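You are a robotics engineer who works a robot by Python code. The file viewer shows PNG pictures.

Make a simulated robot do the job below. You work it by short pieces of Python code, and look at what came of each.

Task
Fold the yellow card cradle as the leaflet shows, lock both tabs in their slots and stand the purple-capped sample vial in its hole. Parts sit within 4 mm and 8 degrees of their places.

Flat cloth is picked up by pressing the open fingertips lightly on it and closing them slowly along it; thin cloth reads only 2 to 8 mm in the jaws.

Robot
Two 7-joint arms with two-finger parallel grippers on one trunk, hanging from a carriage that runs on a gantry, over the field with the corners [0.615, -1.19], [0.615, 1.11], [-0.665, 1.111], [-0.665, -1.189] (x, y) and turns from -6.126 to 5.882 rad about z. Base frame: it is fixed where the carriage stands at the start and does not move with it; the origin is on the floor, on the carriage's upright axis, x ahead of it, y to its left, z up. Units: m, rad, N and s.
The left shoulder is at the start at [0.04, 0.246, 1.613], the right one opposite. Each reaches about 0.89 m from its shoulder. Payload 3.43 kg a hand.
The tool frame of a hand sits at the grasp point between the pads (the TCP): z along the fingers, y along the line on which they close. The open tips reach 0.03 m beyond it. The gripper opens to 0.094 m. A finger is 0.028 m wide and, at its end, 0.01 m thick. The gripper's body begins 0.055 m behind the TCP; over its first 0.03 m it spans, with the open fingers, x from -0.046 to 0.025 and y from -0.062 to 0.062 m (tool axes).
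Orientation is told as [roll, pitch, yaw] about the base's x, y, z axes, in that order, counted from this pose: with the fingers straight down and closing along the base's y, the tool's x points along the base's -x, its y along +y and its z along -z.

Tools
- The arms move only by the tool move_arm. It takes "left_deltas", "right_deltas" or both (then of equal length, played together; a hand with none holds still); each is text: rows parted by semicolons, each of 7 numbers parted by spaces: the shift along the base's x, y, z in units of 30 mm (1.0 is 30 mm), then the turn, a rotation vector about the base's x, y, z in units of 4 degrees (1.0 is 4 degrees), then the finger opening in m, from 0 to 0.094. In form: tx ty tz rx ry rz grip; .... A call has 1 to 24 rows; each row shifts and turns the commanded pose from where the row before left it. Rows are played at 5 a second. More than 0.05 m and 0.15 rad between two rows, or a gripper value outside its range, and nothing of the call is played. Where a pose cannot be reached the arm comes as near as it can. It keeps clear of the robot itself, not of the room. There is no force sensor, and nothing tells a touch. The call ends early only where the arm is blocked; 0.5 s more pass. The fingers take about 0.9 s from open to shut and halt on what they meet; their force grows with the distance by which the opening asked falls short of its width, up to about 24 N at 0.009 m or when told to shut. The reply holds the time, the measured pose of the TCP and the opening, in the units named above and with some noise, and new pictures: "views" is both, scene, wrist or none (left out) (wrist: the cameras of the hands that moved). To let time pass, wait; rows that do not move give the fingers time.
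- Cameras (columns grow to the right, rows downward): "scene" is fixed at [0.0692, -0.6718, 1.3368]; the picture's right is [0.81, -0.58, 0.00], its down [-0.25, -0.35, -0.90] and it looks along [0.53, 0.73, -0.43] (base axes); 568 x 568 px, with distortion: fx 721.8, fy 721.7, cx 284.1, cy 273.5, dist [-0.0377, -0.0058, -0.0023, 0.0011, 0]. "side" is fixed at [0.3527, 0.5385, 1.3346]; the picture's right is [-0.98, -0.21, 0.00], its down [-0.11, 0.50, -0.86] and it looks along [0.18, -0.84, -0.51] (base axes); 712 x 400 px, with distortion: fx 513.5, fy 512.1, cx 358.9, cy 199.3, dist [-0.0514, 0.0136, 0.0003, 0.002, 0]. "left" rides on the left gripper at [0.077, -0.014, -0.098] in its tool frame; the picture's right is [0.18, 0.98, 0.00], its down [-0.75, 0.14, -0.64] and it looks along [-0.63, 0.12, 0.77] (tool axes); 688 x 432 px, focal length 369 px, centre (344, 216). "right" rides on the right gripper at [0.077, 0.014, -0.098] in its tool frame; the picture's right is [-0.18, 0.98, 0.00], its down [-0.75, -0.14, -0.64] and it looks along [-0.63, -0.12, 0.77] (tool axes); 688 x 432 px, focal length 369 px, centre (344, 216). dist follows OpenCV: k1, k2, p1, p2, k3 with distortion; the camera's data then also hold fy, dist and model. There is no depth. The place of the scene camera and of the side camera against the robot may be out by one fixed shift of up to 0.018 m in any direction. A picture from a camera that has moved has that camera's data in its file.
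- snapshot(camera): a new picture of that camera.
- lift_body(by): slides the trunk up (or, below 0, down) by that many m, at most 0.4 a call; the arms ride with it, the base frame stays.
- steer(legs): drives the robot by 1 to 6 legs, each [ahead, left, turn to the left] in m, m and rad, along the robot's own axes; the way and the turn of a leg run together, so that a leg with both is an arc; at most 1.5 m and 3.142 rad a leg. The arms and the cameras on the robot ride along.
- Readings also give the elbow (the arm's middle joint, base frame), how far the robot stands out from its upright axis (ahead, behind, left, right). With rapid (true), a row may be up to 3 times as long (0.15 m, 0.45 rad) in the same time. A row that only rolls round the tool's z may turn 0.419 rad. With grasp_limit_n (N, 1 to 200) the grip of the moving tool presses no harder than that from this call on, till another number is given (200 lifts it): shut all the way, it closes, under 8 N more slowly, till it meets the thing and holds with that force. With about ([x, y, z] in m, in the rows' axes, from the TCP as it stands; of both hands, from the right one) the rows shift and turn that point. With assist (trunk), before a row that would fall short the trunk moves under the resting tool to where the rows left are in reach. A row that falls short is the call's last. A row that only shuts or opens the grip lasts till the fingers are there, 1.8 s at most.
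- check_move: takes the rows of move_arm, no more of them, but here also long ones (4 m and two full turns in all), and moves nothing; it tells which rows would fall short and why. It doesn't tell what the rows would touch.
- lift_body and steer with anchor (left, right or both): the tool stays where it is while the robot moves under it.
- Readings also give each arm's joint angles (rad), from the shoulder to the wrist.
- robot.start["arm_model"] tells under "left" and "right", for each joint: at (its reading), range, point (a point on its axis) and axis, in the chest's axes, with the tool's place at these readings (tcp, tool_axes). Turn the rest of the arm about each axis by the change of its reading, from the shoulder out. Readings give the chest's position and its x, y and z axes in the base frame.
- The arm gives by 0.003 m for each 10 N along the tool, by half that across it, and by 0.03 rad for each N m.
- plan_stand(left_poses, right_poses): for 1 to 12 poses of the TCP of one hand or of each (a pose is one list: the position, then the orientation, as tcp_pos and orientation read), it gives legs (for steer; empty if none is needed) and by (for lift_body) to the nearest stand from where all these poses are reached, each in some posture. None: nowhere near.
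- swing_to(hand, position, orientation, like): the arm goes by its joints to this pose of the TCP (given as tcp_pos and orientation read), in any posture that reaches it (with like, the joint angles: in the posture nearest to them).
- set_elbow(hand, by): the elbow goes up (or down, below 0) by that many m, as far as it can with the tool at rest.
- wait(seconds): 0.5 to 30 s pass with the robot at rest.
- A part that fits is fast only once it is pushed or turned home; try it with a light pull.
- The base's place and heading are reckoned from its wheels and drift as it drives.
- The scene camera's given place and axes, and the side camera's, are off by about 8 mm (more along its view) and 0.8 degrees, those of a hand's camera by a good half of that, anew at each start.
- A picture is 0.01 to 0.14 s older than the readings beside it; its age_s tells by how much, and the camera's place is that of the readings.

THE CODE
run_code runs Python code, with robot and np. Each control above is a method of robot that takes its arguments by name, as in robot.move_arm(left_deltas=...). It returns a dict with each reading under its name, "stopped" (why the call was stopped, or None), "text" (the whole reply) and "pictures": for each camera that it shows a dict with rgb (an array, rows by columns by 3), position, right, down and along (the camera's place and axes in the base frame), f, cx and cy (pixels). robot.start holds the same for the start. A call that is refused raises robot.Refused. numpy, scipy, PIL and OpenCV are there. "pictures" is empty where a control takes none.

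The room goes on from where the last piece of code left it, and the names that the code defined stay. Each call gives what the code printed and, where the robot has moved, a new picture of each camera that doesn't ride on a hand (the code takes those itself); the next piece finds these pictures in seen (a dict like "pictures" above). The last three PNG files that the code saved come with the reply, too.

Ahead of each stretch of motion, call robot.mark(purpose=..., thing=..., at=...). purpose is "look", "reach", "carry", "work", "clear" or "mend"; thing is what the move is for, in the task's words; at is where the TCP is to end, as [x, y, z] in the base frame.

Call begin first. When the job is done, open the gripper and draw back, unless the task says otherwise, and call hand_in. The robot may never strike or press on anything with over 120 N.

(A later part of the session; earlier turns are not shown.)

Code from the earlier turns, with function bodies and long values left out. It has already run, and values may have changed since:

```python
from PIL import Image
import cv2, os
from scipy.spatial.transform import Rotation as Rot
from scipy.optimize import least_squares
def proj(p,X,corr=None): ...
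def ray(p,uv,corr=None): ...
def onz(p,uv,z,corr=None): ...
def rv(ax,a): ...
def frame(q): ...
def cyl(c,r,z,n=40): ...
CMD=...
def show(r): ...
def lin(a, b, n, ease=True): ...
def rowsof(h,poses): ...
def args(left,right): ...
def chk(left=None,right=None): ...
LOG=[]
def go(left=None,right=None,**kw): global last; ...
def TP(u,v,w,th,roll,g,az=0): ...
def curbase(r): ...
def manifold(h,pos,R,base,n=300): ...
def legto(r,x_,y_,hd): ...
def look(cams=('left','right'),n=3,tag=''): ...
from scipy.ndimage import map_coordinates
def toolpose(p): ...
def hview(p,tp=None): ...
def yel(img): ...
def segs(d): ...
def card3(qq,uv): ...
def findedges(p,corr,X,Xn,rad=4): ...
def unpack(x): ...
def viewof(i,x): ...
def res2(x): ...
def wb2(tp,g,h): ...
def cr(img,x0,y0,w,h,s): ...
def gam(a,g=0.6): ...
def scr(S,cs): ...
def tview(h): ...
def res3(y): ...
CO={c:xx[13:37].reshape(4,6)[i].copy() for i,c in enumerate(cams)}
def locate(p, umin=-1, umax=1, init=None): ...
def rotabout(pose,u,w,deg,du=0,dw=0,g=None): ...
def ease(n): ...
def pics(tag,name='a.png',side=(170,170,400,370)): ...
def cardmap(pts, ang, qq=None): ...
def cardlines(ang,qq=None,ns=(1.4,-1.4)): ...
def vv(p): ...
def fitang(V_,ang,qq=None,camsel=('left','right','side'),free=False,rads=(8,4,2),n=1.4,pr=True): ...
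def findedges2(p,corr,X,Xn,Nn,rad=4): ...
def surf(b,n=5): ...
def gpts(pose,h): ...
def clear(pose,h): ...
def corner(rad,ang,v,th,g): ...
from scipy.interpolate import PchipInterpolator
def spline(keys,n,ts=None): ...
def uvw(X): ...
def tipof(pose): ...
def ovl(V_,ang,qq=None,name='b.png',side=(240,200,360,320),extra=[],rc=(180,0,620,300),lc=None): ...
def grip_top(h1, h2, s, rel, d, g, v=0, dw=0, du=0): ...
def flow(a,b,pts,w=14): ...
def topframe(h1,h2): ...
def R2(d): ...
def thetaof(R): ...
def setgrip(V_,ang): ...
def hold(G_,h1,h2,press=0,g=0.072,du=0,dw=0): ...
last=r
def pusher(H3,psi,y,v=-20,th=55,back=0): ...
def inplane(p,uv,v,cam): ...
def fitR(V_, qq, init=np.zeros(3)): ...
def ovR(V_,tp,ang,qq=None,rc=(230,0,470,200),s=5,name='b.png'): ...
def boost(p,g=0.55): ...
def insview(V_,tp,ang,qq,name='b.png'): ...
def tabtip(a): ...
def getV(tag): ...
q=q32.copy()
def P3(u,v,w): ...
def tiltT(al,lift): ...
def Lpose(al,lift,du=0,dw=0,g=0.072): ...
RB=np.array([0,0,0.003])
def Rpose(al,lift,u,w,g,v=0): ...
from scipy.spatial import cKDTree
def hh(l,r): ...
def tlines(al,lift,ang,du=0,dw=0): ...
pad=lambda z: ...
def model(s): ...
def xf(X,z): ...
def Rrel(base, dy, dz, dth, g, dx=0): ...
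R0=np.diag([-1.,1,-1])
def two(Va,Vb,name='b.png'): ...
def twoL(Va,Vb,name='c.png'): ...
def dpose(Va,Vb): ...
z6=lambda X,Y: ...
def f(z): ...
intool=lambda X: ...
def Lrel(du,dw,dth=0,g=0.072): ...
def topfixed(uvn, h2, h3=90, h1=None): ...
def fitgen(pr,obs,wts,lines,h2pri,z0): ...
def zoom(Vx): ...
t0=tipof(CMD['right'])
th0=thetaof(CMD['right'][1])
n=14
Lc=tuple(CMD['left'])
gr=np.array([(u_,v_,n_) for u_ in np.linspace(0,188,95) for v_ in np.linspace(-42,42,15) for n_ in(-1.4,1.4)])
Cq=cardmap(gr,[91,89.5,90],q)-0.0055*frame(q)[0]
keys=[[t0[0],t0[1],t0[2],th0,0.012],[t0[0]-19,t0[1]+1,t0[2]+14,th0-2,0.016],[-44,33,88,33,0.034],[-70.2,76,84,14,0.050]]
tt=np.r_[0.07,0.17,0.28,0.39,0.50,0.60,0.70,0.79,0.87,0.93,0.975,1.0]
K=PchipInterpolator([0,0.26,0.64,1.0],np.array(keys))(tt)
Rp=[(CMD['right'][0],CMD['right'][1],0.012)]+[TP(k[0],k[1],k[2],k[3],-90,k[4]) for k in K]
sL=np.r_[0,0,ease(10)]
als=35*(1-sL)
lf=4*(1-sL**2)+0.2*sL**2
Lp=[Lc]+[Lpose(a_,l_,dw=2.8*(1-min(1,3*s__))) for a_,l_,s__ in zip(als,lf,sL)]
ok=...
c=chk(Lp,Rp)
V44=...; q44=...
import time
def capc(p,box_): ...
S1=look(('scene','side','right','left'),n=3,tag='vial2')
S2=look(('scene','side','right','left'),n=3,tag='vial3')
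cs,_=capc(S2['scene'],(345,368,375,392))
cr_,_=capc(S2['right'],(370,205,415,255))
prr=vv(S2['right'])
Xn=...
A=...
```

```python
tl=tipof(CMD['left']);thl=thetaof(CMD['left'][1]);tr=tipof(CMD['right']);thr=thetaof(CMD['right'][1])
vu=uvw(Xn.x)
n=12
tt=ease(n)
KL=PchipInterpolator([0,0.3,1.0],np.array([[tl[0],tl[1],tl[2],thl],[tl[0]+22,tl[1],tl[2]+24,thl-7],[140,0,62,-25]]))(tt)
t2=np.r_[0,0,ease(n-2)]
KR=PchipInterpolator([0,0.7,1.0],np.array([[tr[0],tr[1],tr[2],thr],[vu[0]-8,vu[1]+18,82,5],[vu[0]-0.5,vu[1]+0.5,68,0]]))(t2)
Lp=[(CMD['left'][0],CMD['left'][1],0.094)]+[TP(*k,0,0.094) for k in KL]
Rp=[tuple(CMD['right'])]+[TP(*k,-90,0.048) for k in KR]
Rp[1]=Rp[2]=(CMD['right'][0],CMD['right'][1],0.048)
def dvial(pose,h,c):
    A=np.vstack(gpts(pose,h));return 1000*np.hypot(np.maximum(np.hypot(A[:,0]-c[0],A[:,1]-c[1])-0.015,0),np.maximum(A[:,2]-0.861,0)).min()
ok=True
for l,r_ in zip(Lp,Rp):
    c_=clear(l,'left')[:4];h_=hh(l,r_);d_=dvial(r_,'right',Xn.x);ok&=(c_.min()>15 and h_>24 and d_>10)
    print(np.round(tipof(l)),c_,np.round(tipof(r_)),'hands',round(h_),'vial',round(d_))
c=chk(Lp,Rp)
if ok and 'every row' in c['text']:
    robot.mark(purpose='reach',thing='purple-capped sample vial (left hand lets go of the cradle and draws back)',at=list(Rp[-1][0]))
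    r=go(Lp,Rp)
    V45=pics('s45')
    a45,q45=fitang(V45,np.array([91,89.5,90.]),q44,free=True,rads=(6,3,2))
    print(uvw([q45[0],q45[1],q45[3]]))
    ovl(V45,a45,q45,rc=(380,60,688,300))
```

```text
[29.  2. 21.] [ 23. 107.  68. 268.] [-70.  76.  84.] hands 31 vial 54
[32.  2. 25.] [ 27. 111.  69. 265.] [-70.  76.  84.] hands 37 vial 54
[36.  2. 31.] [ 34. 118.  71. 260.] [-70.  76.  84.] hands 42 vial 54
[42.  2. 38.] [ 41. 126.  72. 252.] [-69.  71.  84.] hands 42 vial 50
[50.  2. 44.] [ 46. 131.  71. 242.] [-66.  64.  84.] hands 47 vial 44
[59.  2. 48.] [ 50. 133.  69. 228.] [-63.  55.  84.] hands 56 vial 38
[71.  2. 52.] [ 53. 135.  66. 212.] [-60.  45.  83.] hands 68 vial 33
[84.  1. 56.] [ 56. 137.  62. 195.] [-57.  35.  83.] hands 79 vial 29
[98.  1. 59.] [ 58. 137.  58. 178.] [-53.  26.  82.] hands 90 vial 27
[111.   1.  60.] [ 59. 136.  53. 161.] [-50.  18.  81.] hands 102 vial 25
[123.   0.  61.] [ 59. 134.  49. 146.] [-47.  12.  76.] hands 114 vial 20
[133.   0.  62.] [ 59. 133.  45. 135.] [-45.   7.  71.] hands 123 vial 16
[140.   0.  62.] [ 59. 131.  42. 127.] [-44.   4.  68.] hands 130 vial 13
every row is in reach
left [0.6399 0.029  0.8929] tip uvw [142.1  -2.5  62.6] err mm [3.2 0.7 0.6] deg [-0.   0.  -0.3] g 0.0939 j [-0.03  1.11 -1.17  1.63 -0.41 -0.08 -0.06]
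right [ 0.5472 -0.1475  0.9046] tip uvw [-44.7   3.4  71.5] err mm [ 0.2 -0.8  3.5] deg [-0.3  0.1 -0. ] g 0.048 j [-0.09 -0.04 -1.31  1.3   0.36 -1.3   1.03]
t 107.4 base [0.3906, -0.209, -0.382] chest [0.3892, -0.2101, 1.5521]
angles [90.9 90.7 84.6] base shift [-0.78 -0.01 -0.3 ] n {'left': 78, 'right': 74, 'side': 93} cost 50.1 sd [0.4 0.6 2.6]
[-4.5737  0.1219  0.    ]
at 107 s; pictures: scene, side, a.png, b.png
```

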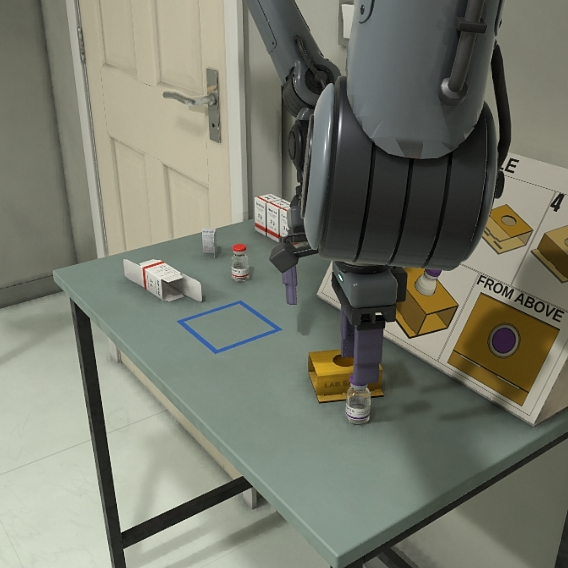

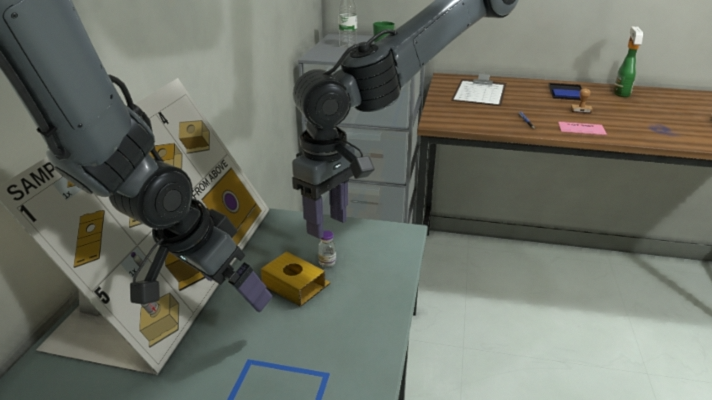

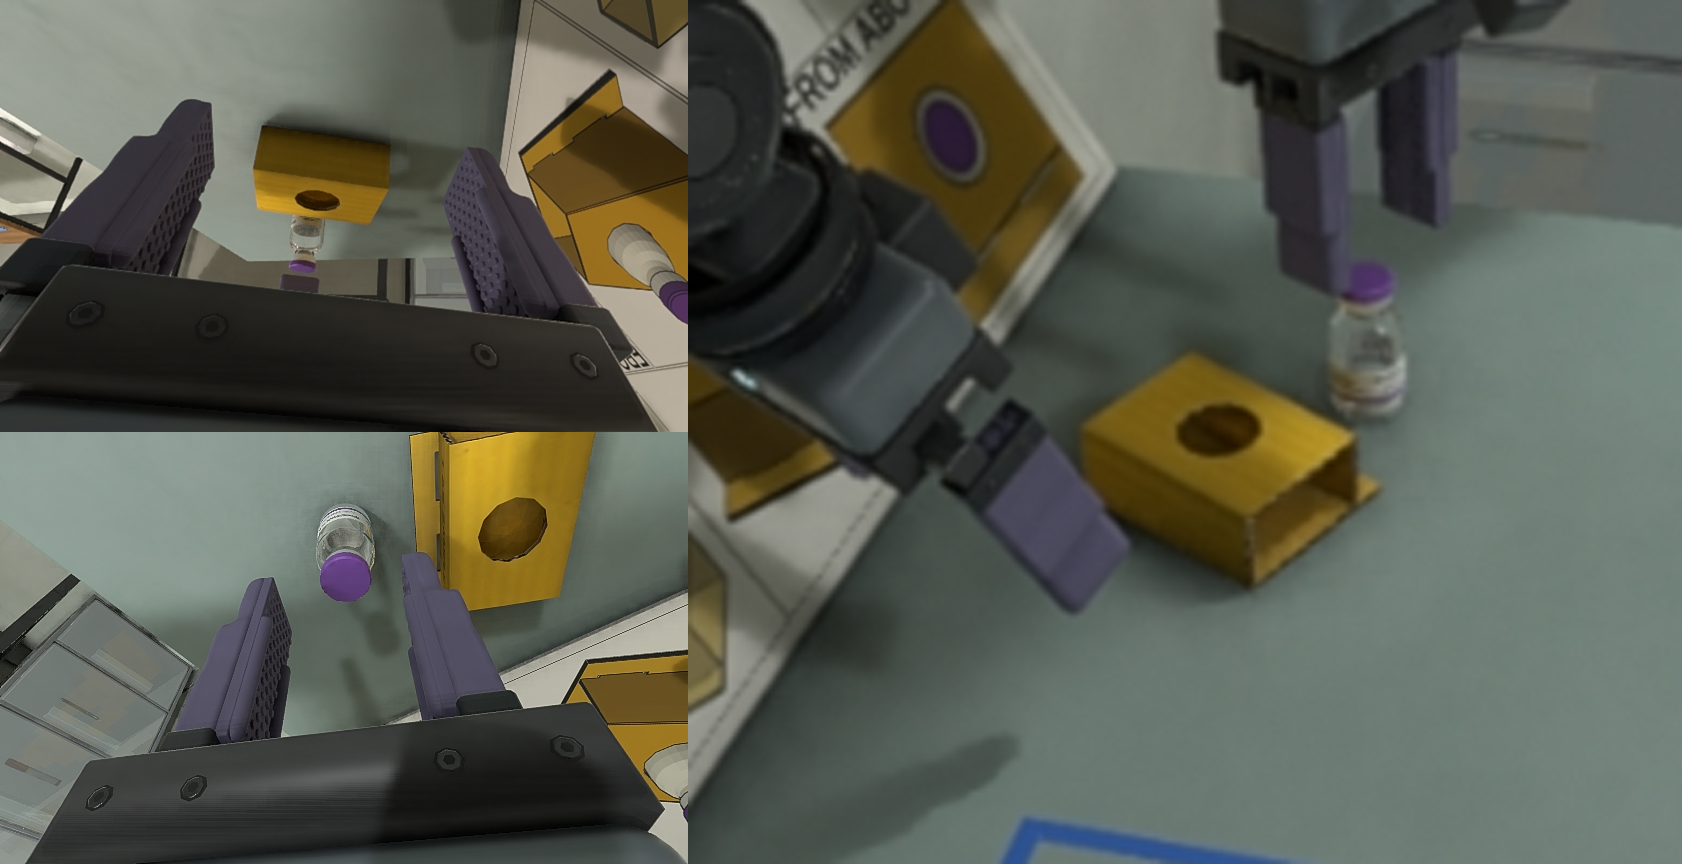

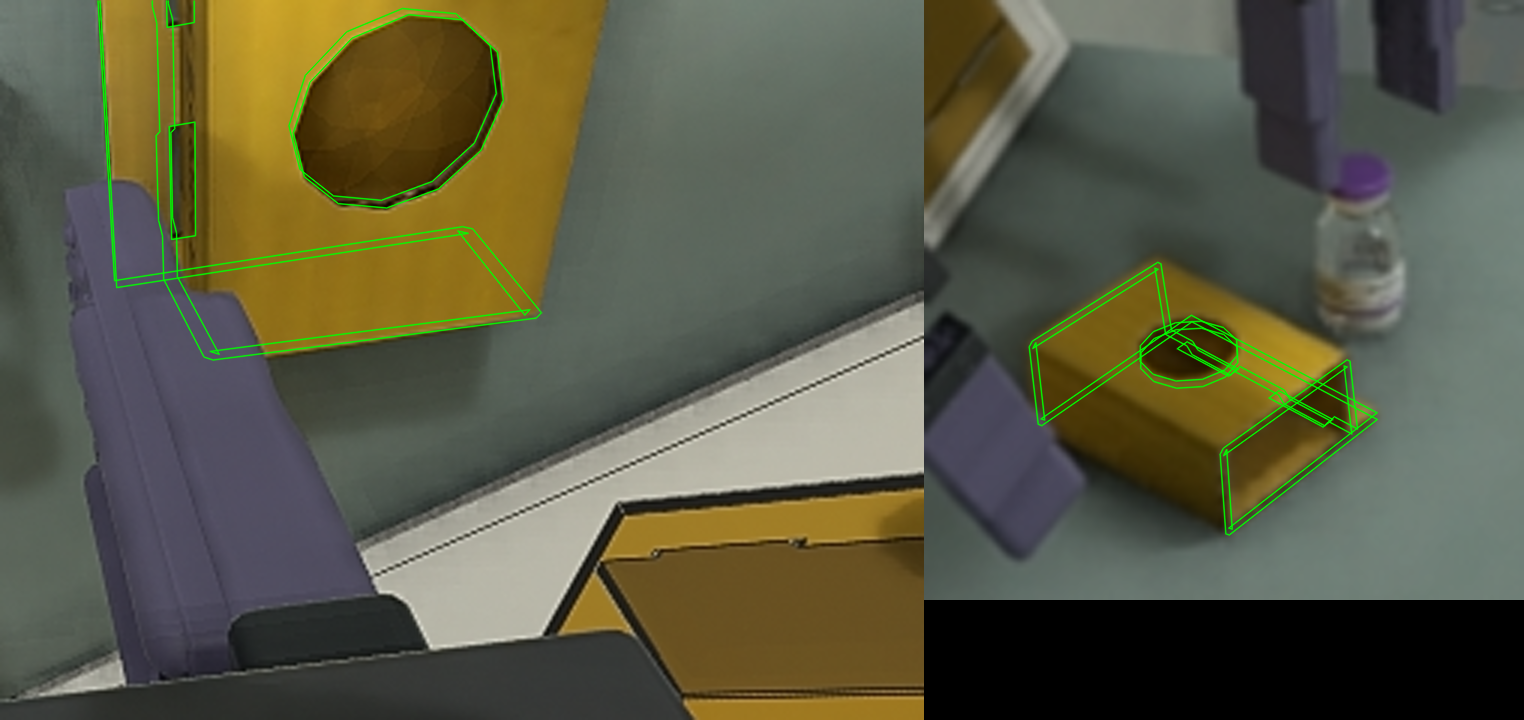

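```python
Vz=look(('left','right','side','scene'),n=6,tag='s45h')
prr=vv(Vz['right']);pll=vv(Vz['left'])
def edgepts(p,mask,c,rmax,na=72):
    out=[]
    for a in np.arange(na)*2*np.pi/na:
        t=np.arange(0,rmax,0.1);xy=c+t[:,None]*[np.cos(a),np.sin(a)];v_=map_coordinates(mask,[xy[:,1],xy[:,0]],order=1)
        inn=np.median(v_[:len(t)//3]);outv=np.median(v_[-15:]);lev=(inn+outv)/2
        s_=(v_-lev)*np.sign(inn-outv);k=len(t)-1-np.argmax(s_[::-1]>0)
        out.append(xy[k])
    return np.array(out)
rgb=Vz['right']['rgb'].astype(float);pm=np.minimum(rgb[...,2]-rgb[...,1],60)
cc,_=capc(Vz['right'],(310,110,380,180));E=edgepts(prr,pm,cc,31)
far=E[E[:,1]>cc[1]-3]   # far rim of the cap's top
def circfit(p,co,E,z,c0,r0=None):
    X=np.array([onz(ray(p,e[0],e[1],co),z) for e in E]) if False else None
    def back(e):
        return least_squares(lambda xy:proj(p,np.array([[xy[0],xy[1],z]]),co)[0]-e,c0[:2]).x
    X=np.array([back(e) for e in E])
    s_=least_squares(lambda a:np.hypot(X[:,0]-a[0],X[:,1]-a[1])*1000-(a[2] if r0 is None else r0),[c0[0],c0[1],12.],loss='soft_l1',f_scale=0.3)
    return s_.x,np.std(s_.fun)
for z in(0.859,0.860): 
    a,sd=circfit(prr,CO['right'],far,z,Xn.x);print('cap far rim',z,np.round(uvw([a[0],a[1],z]),2),round(a[2],2),round(sd,2))
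near=E[E[:,1]<cc[1]-3]
for z in(0.855,0.856,0.857):
    a,sd=circfit(prr,CO['right'],near,z,Xn.x);print('cap near rim',z,np.round(uvw([a[0],a[1],z]),2),round(a[2],2),round(sd,2))
cl,_=capc(Vz['left'],(280,252,325,275));cs,_=capc(Vz['side'],(315,228,342,244))
Xv=least_squares(lambda X:np.r_[proj(pll,X[None],CO['left'])[0]-cl,(proj(prr,X[None],CO['right'])[0]-cc)],Xn.x);print('cap centre, both hands',np.round(uvw(Xv.x),2),Xv.fun)
A=np.hstack([cv2.resize(gam(Vz['left']['rgb'][180:290,275:350],0.8),None,fx=9,fy=9,interpolation=cv2.INTER_CUBIC),cv2.resize(gam(Vz['right']['rgb'][65:175,305:385],0.8),None,fx=9,fy=9,interpolation=cv2.INTER_CUBIC)])
Image.fromarray(A).save('b.png')
Image.fromarray(cv2.resize(gam(Vz['right']['rgb'][0:180,400:600],0.8),None,fx=6,fy=6,interpolation=cv2.INTER_CUBIC)).save('c.png')
print('tool',np.round(uvw(toolpose(Vz['right'])[0]),2),'cmd',np.round(uvw(CMD['right'][0]),2))
```

```text
cap far rim 0.859 [-42.7    2.5   55.92] 11.02 0.1
cap far rim 0.86 [-42.6    3.05  56.92] 10.94 0.1
cap near rim 0.855 [-42.89   2.75  51.92] 10.79 0.09
cap near rim 0.856 [-42.8    3.28  52.92] 10.72 0.09
cap near rim 0.857 [-42.7    3.81  53.92] 10.64 0.09
cap centre, both hands [-42.63   3.44  55.05] [-0.0252 -0.0191  0.0005  0.016 ]
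tool [-43.81   3.58 100.92] cmd [-43.9    3.99  98.  ]
at 107 s; pictures: b.png, c.png
```

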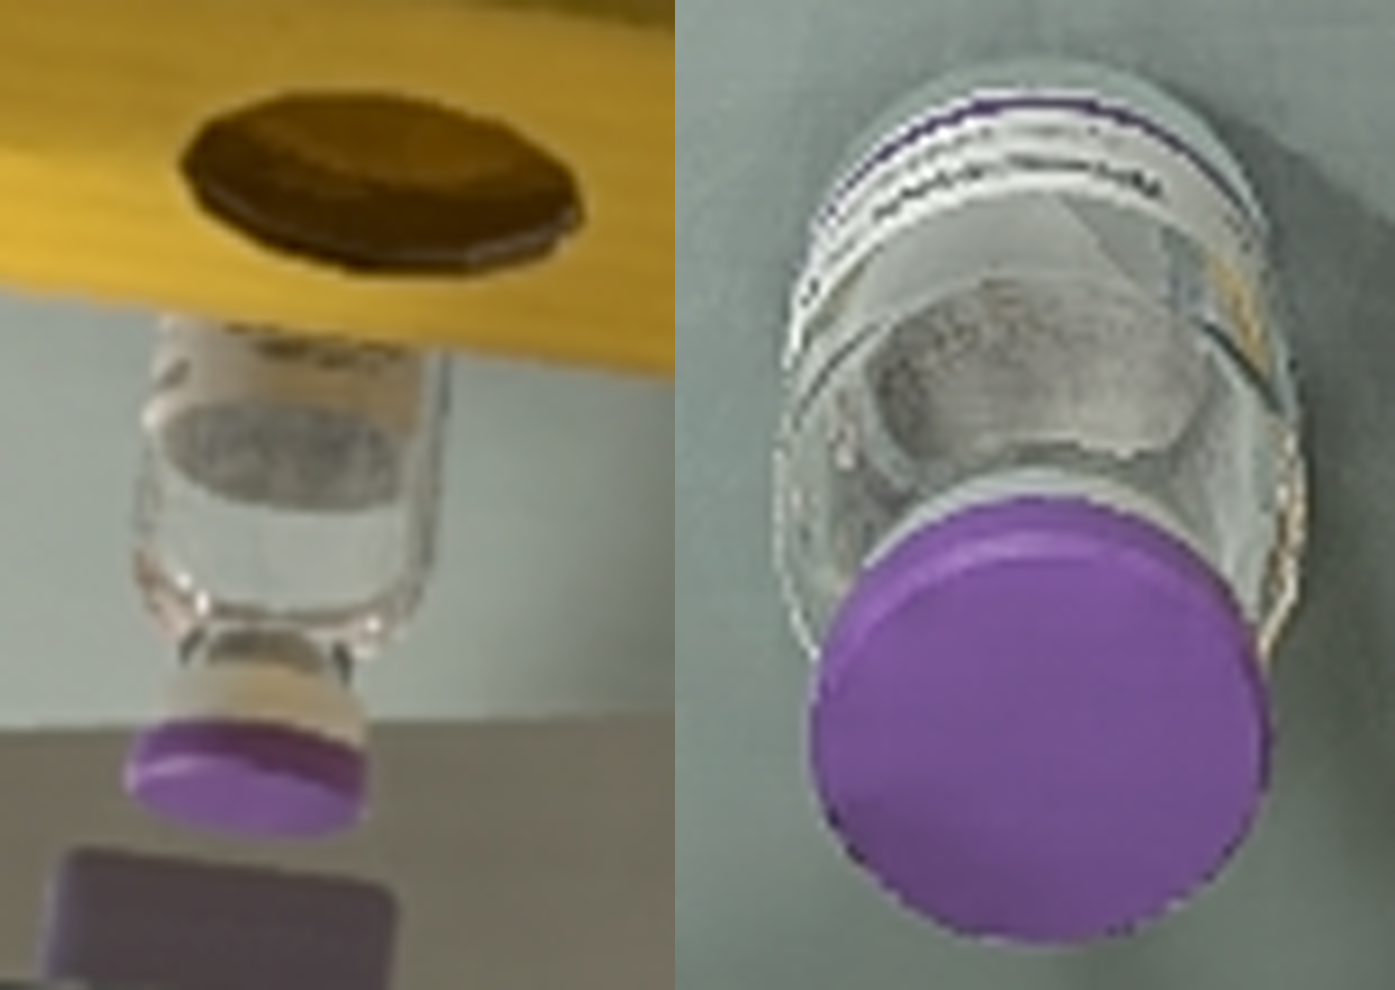

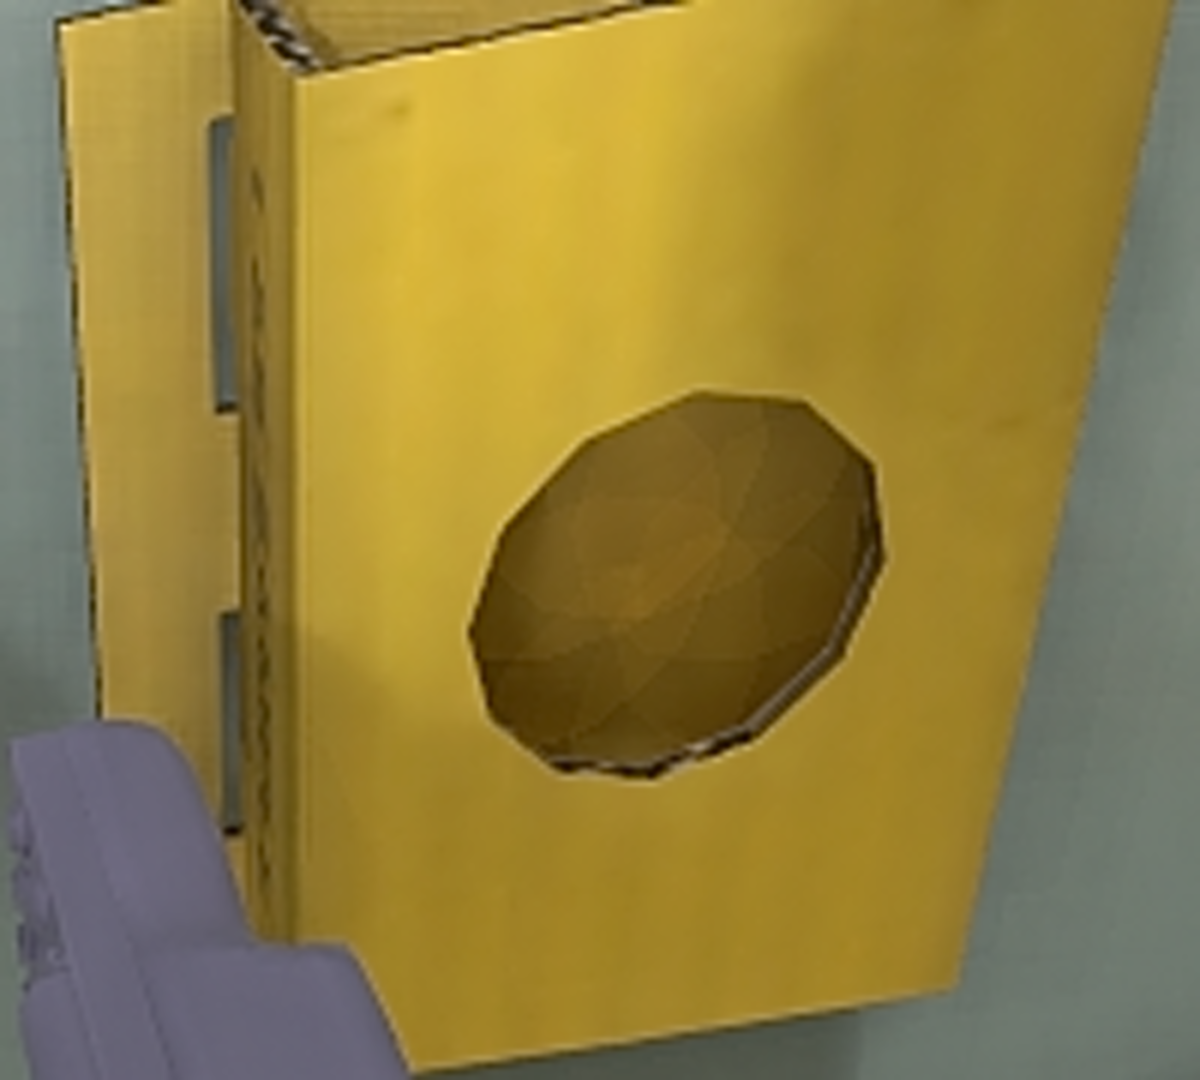

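```python
hv=np.array([(703,390),(806,400),(875,462),(887,558),(846,657),(757,742),(648,781),(552,771),(489,715),(467,630),(503,526),(588,438)],float)
hv=(hv+.5)/6-.5+[400,0]
def backz(p,co,e,z,c0): return np.r_[least_squares(lambda xy:proj(p,np.array([[xy[0],xy[1],z]]),co)[0]-e,c0[:2]).x,z]
for w_ in (31.0,31.4,31.8):
    Hs=np.array([uvw(backz(prr,CO['right'],e,q[3]+w_/1000,P3(37,0,31))) for e in hv]);hc=Hs.mean(0);print(w_,np.round(hc,2),np.round(np.hypot(*(Hs-hc)[:,:2].T),1))
print('model hole',np.round(uvw(cardmap([(128.5,0,-1.4)],a45,q45)[0]),2))
g0=tuple(CMD['right']);g1=TP(-42.8,3.6,41.5,0,-90,0.036)
rows=lin(g0,g1,5)+[(g1[0],g1[1],0.0)]
robot.mark(purpose='reach',thing='purple-capped sample vial',at=list(g1[0]))
r=go(right=rows,grasp_limit_n=15)
V46=pics('s46')
A=np.hstack([cv2.resize(gam(V46['left']['rgb'][180:290,275:350],0.8),None,fx=9,fy=9,interpolation=cv2.INTER_CUBIC),cv2.resize(gam(V46['right']['rgb'][80:245,270:420],0.8),None,fx=6,fy=6,interpolation=cv2.INTER_CUBIC)])
Image.fromarray(A).save('b.png')
```

```text
31.0 [36.25 -0.11 31.  ] [15.7 15.7 15.8 15.8 15.9 16.  16.  16.  15.7 15.8 15.7 15.6]
31.4 [36.09  0.09 31.4 ] [15.6 15.7 15.8 15.7 15.9 16.  15.9 15.9 15.7 15.8 15.6 15.6]
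31.8 [35.93  0.28 31.8 ] [15.6 15.6 15.7 15.7 15.8 16.  15.9 15.9 15.6 15.7 15.6 15.5]
model hole [36.2  -0.03 30.62]
left [0.6397 0.0287 0.8928] tip uvw [141.7  -2.4  62.5] err mm [3.  0.4 0.5] deg [-0.   0.  -0.3] g 0.0939 j [-0.03  1.11 -1.17  1.64 -0.41 -0.08 -0.06]
right [ 0.5483 -0.1461  0.8769] tip uvw [-42.9   3.   43.8] err mm [ 0.5 -0.2  2.3] deg [-0.3  0.1 -0. ] g 0.0214 j [-0.09 -0.08 -1.27  1.18  0.33 -1.22  1.03]
t 110.0 base [0.3906, -0.209, -0.382] chest [0.3892, -0.2101, 1.5521]
at 110 s; pictures: scene, side, a.png, b.png
```

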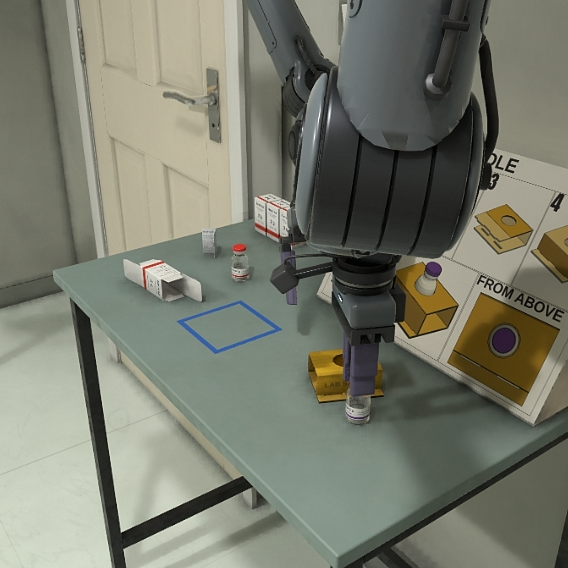

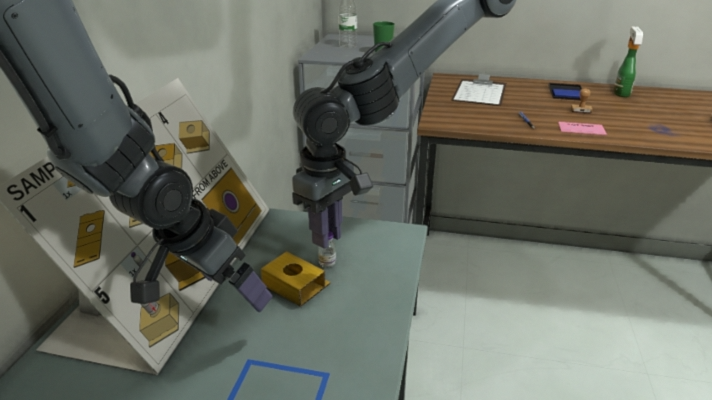

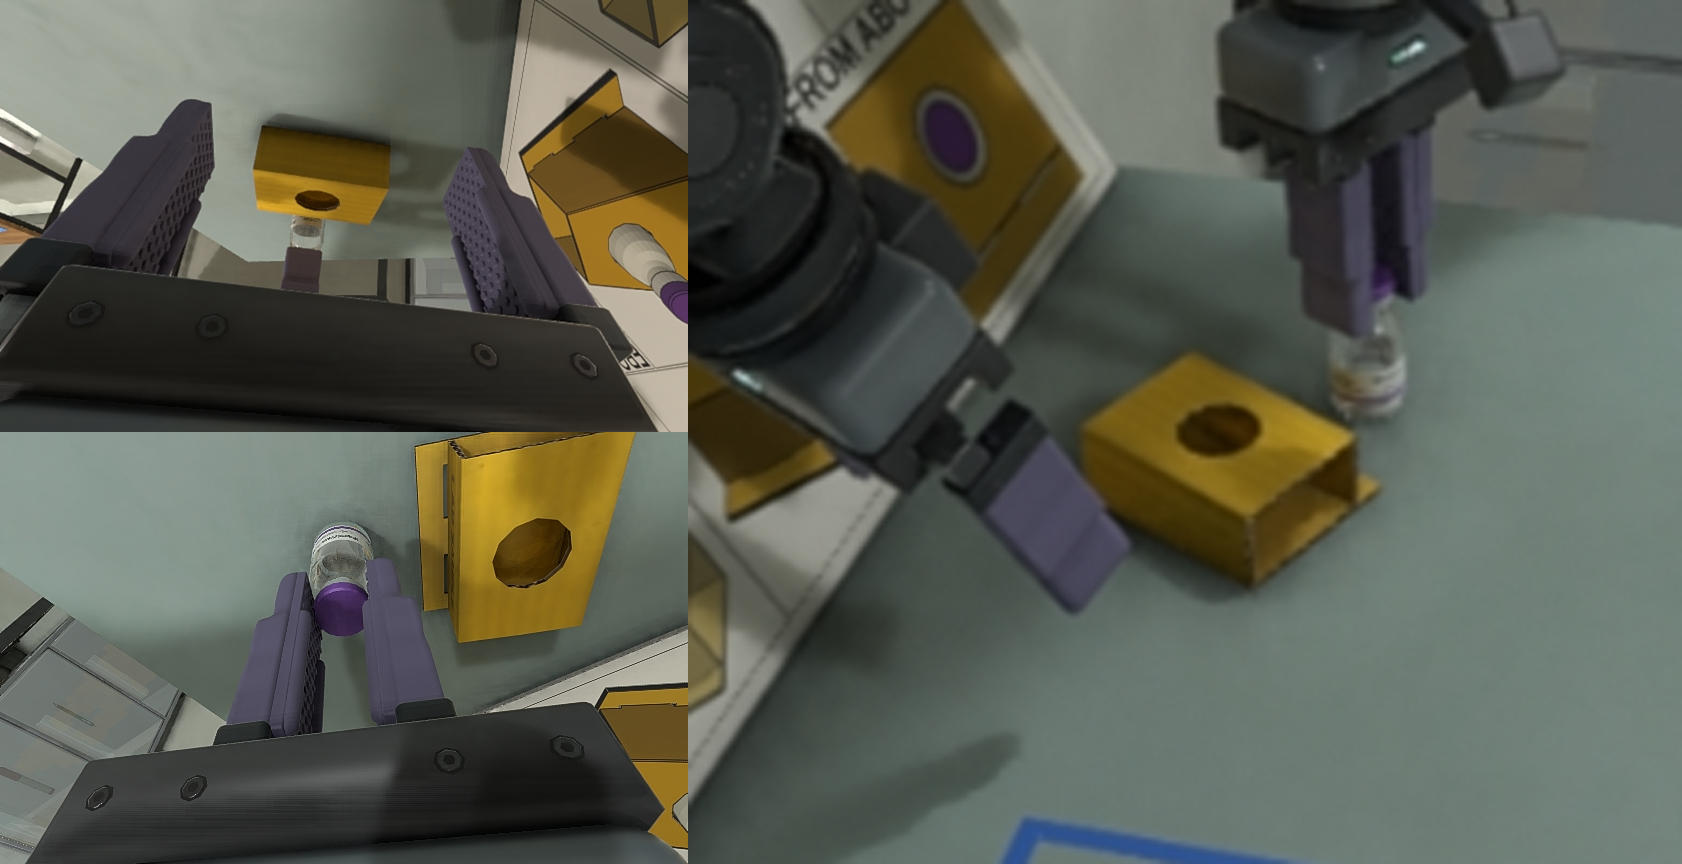

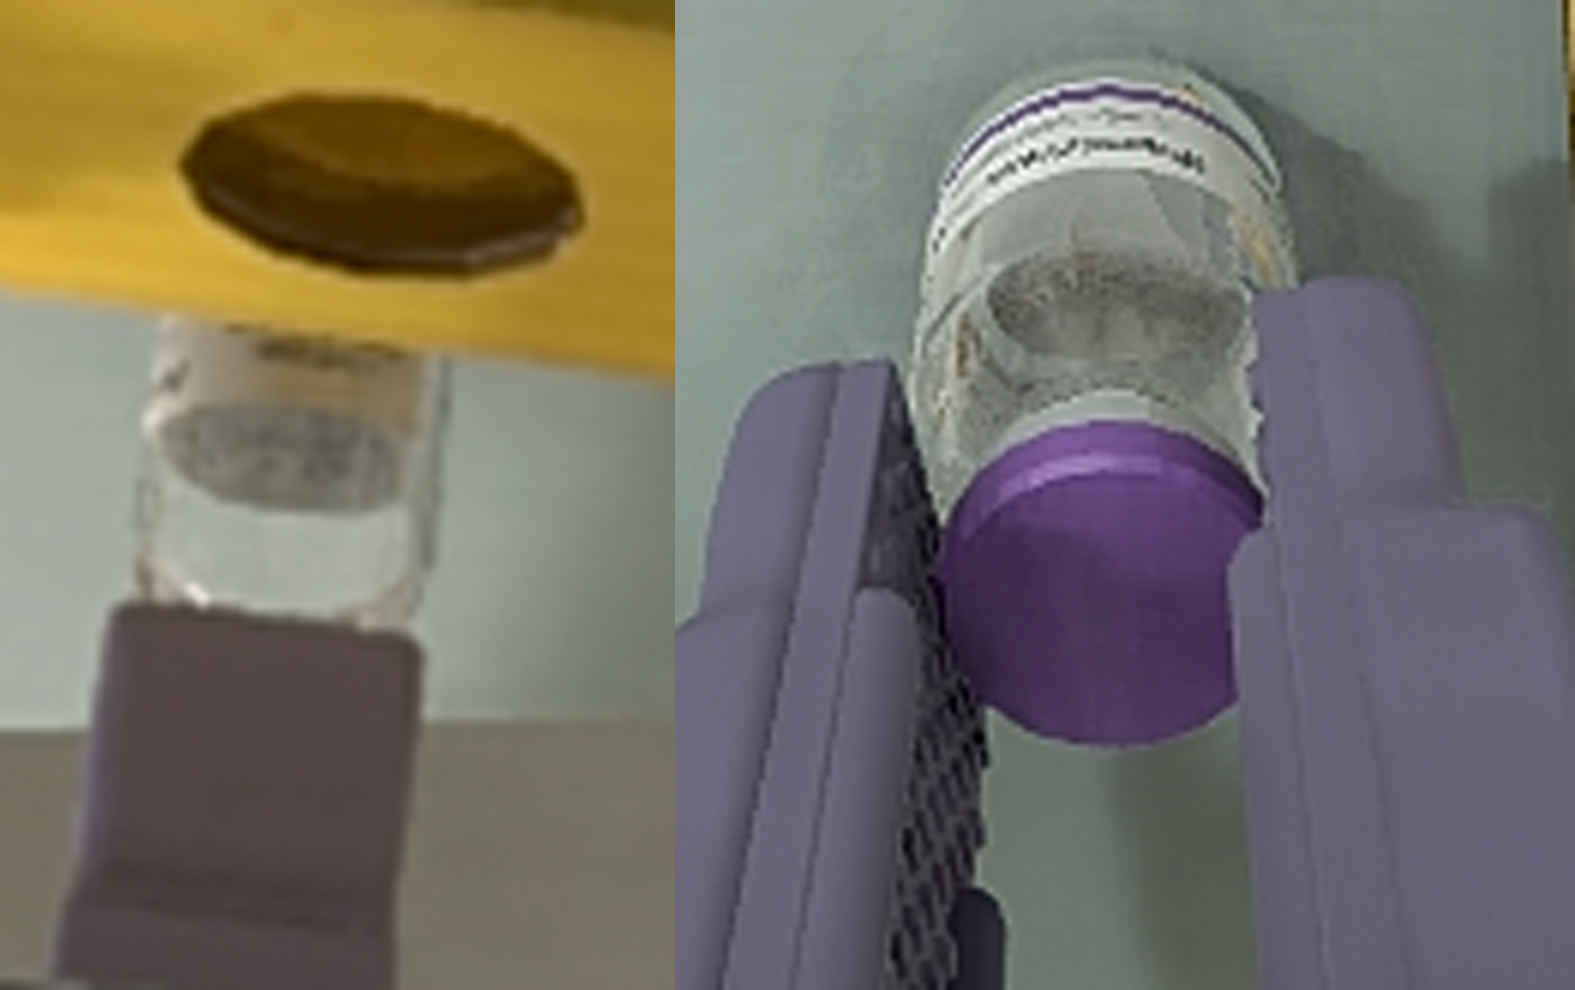

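```python
kk=np.array([[-42.8,3.6,41.5],[-37,3.4,68],[-16,2.5,86],[16,1.2,88],[36.0,0.45,79.0]])
K=PchipInterpolator([0,0.26,0.5,0.76,1.0],kk)(ease(11))
rows=[TP(*k,0,-90,0.0) for k in K]
for k in K: print(np.round(k,1),'foot w',round(k[2]-44.3,1),'foot edge u',round(k[0]+15,1))
print('hands',hh(CMD['left'],(rows[-1][0],rows[-1][1],0.022)),hh(CMD['left'],TP(36,0.45,43,0,-90,0.04)),clear(TP(36,0.45,43,0,-90,0.04),'right'))
c=chk(right=rows)
if 'every row' in c['text']:
    robot.mark(purpose='carry',thing='purple-capped sample vial',at=list(rows[-1][0]))
    r=go(right=rows)
    V47=pics('s47')
    def vz(Vx,name='b.png'):
        A=np.hstack([cv2.resize(gam(Vx['left']['rgb'][170:280,280:360],0.8),None,fx=9,fy=9,interpolation=cv2.INTER_CUBIC),cv2.resize(gam(Vx['right']['rgb'][65:175,290:400],0.8),None,fx=9,fy=9,interpolation=cv2.INTER_CUBIC)])
        Image.fromarray(A).save(name)
    vz(V47)
    print(np.round(flow(V46['right']['rgb'],V47['right']['rgb'],[(343,104),(342,156)],w=10),2))
```

```text
[-42.5   3.6  47. ] foot w 2.7 foot edge u -27.5
[-41.3   3.5  54.7] foot w 10.4 foot edge u -26.3
[-38.6   3.5  63.8] foot w 19.5 foot edge u -23.6
[-33.6   3.3  73.6] foot w 29.3 foot edge u -18.6
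[-22.4   2.8  83.6] foot w 39.3 foot edge u -7.4
[-9.   2.2 86.8] foot w 42.5 foot edge u 6.0
[ 6.6  1.6 87.8] foot w 43.5 foot edge u 21.6
[18.7  1.1 87.8] foot w 43.5 foot edge u 33.7
[27.   0.8 85.3] foot w 41.0 foot edge u 42.0
[32.7  0.6 81.8] foot w 37.5 foot edge u 47.7
[36.   0.4 79. ] foot w 34.7 foot edge u 51.0
hands 50.35726541378019 50.40912375090238 [ 46. 131. 103. 287.  79.]
right hand would fall short: row 7, 8, 9, 10, 11 (row 7: the arm would meet the robot's body; short by 0.006 m and 0.0 rad; no clear posture reaches the last pose from here; it does with the tool turned by [0.227, -0.122, 0.0] rad about the base axes; with assist the robot looks for a place from which the rows are in reach)
at 110 s; pictures: scene, side
```

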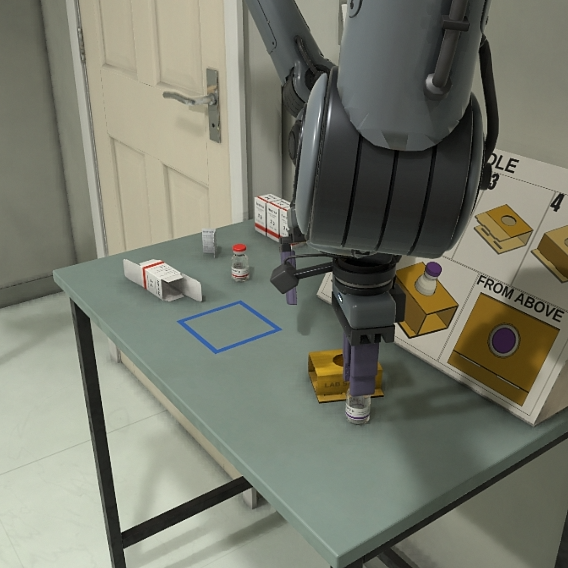

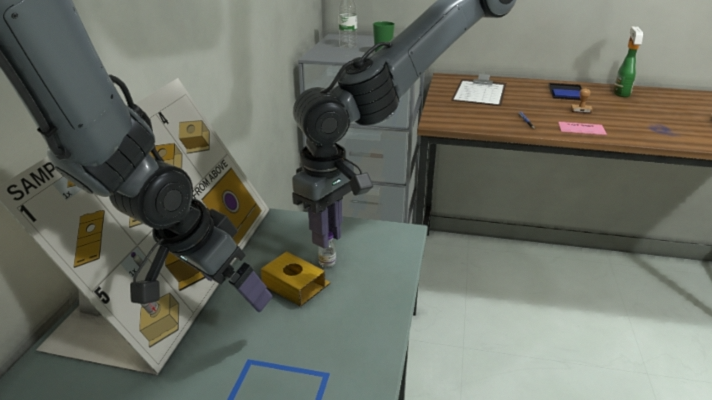

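```python
Lfar=lin(CMD['left'],TP(200,20,90,-25,0,0.094),11)
print('left away:',end=' ');chk(Lfar,rows)
for az in(-45,-20,20,45):
    rw=[TP(*k,0,-90,0.0,az=az*(i+1)/11) for i,k in enumerate(K)]
    print('az',az,end=' ');chk(right=rw)
def ori(R): return list(Rot.from_matrix(R@R0.T).as_euler('xyz'))
ps=[TP(36,0.45,w_,0,-90,0) for w_ in(43,88,130)]+[tuple(CMD['right'])]
p_=robot.plan_stand(right_poses=[list(map(float,p[0]))+list(map(float,ori(p[1]))) for p in ps]);print(p_['text'] if isinstance(p_,dict) else p_)
print(last['right_elbow'],last['left_elbow'],last['chest position'])
```

```text
left away: right hand would fall short: row 7, 8, 9, 10, 11 (row 7: the arm would meet the robot's body; short by 0.006 m and 0.0 rad; no clear posture reaches the last pose from here; it does with the tool turned by [0.227, -0.122, 0.0] rad about the base axes; with assist the robot looks for a place from which the rows are in reach)
az -45 right hand would fall short: row 8, 9, 10, 11 (row 8: the arm would meet the robot's body; short by 0.013 m and 0.07 rad; no clear posture reaches the last pose from here; it does with the tool turned by [0.227, -0.122, 0.0] rad about the base axes; with assist the robot looks for a place from which the rows are in reach)
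az -20 right hand would fall short: row 8, 9, 10, 11 (row 8: the arm would meet the robot's body; short by 0.013 m and 0.035 rad; no clear posture reaches the last pose from here; it does with the tool turned by [0.262, 0.0, 0.0] rad about the base axes; with assist the robot looks for a place from which the rows are in reach)
az 20 right hand would fall short: row 8, 9, 10, 11 (row 8: the arm would meet the robot's body; short by 0.013 m and 0.035 rad; no clear posture reaches the last pose from here; it does with the tool turned by [0.262, -0.035, 0.0] rad about the base axes; with assist the robot looks for a place from which the rows are in reach)
az 45 right hand would fall short: row 8, 9, 10, 11 (row 8: the arm would meet the robot's body; short by 0.01 m and 0.052 rad; no clear posture reaches the last pose from here; it does with the tool turned by [0.227, -0.122, 0.0] rad about the base axes; with assist the robot looks for a place from which the rows are in reach)
legs: [[0.0, 0.075, 0.0]]
by: -0.1
[0.3394, -0.3927, 1.2181] [0.633, 0.271, 1.3754] [0.3892, -0.2101, 1.5521]
at 110 s; pictures: scene, side
```

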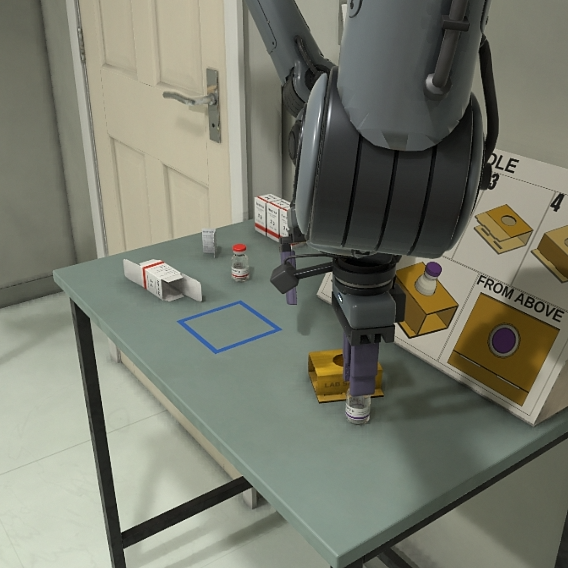

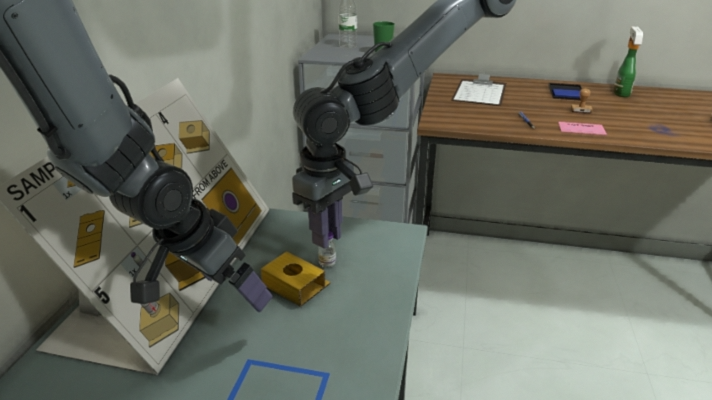

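```python
U,Vv,W,O=frame(q);D=(78.8*U-3.15*Vv)/1000
hd=last['robot x, y, heading'][2];print(D,hd)
ax=np.array(last['chest axes']);print(ax)
leg=[float(D[0]*np.cos(hd)+D[1]*np.sin(hd)),float(-D[0]*np.sin(hd)+D[1]*np.cos(hd)),0.0];print(leg)
for Lq in (tuple(CMD['left']),TP(125,25,70,-25,0,0.094),TP(120,30,80,-22,0,0.094,az=10)):
    print([clear((Lq[0]+k*D,Lq[1],Lq[2]),'left')[:4] for k in(0,0.5,1)],hh(Lq,TP(-42.8,3.6,85,0,-90,0.022)))
    Ls=(Lq[0]+D,Lq[1],Lq[2]);print(' camera at',np.round(uvw(Ls[0]+Ls[1]@np.array([0.077,-0.014,-0.098]))))
```

```text
[0.0374 0.0695 0.    ] -0.382
[[ 0.9269 -0.3753  0.    ]
 [ 0.3753  0.9269  0.    ]
 [ 0.      0.      1.    ]]
[0.00876797026433845, 0.07837400843036982, 0.0]
[array([ 59., 131.,  42., 127.]), array([ 59., 131.,  26., 110.]), array([ 59., 131.,   9., 100.])] 129.38470729225546
 camera at [343.  11. 145.]
[array([ 67., 139.,  71., 132.]), array([ 67., 139.,  55., 112.]), array([ 67., 139.,  38.,  98.])] 114.20669058547865
 camera at [328.  36. 153.]
[array([ 78., 152.,  81., 147.]), array([ 78., 152.,  64., 127.]), array([ 78., 152.,  48., 111.])] 102.56875250858593
 camera at [314.  61. 170.]
at 110 s; pictures: none, as the robot has not moved
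```

```python
Rp=lin(CMD['right'],TP(-42.8,3.6,85.0,0,-90,0.0),6);Lp=lin(CMD['left'],TP(125,25,70,-25,0,0.094),6)
c=chk(Lp,Rp)
if 'every row' in c['text']:
    robot.mark(purpose='carry',thing='purple-capped sample vial',at=list(Rp[-1][0]+D))
    r=go(Lp,Rp)
    Vl=look(('right',),n=1,tag='lift')
    fl=flow(V46['right']['rgb'],Vl['right']['rgb'],[(343,108),(342,156)],w=10);print(np.round(fl,2))
    if not r['stopped'] and 0.019<r['right_grip_width']<0.024 and np.nanmax(np.abs(fl[1,:2]))<3:
        b0=np.array(r['robot x, y, heading']);c0_=np.array(r['chest position'])
        r=robot.steer(legs=[leg]);last=r;LOG.append(r)
        b1=np.array(r['robot x, y, heading']);print(b0,b1,np.array(r['chest position'])-c0_,r['stopped'])
        Rz=rv([0,0,1],b1[2]-b0[2])
        for h in CMD: CMD[h]=[Rz@(CMD[h][0]-np.r_[b0[:2],0])+np.r_[b1[:2],0],Rz@CMD[h][1],CMD[h][2]]
        show(r)
    V47=pics('s47')
    def vz(Vx,name='b.png',lb=(290,160,370,270)):
        A=np.hstack([cv2.resize(gam(Vx['left']['rgb'][lb[1]:lb[3],lb[0]:lb[2]],0.8),None,fx=9,fy=9,interpolation=cv2.INTER_CUBIC),cv2.resize(gam(Vx['right']['rgb'][65:175,290:400],0.8),None,fx=9,fy=9,interpolation=cv2.INTER_CUBIC)])
        Image.fromarray(A).save(name)
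    vz(V47,lb=(320,180,400,290))
```

```text
every row is in reach
left [0.6101 0.0245 0.9025] tip uvw [124.9  22.3  72.3] err mm [ 2.5 -1.2  2.2] deg [-0.2 -0.  -0.5] g 0.0939 j [-0.09  1.13 -1.18  1.71 -0.34 -0.13 -0.06]
right [ 0.5486 -0.147   0.9214] tip uvw [-43.6   2.4  88.3] err mm [ 0.8 -1.1  3.3] deg [-0.3  0.1 -0. ] g 0.0214 j [-0.08 -0.02 -1.33  1.36  0.39 -1.36  1.02]
t 111.6 base [0.3906, -0.209, -0.382] chest [0.3892, -0.2101, 1.5521]
[[-0.01  0.01  0.97]
 [ 0.06  0.    0.99]]
[ 0.3906 -0.209  -0.382 ] [ 0.4258 -0.1393 -0.389 ] [0.0377 0.0688 0.0001] None
left [0.6459 0.0923 0.9005] tip uvw [201.6  19.8  70.3] err mm [ 1.4 -1.6  0.2] deg [-0.1 -0.   0.2] g 0.0939 j [-0.09  1.13 -1.18  1.71 -0.34 -0.13 -0.06]
right [ 0.5861 -0.0793  0.9208] tip uvw [33.7 -1.7 87.7] err mm [ 2.6 -2.   2.7] deg [-0.3  0.1  0.4] g 0.0214 j [-0.08 -0.02 -1.33  1.36  0.39 -1.36  1.02]
t 113.1 base [0.4258, -0.1393, -0.389] chest [0.4269, -0.1413, 1.5522]
at 113 s; pictures: scene, side, a.png, b.png
```

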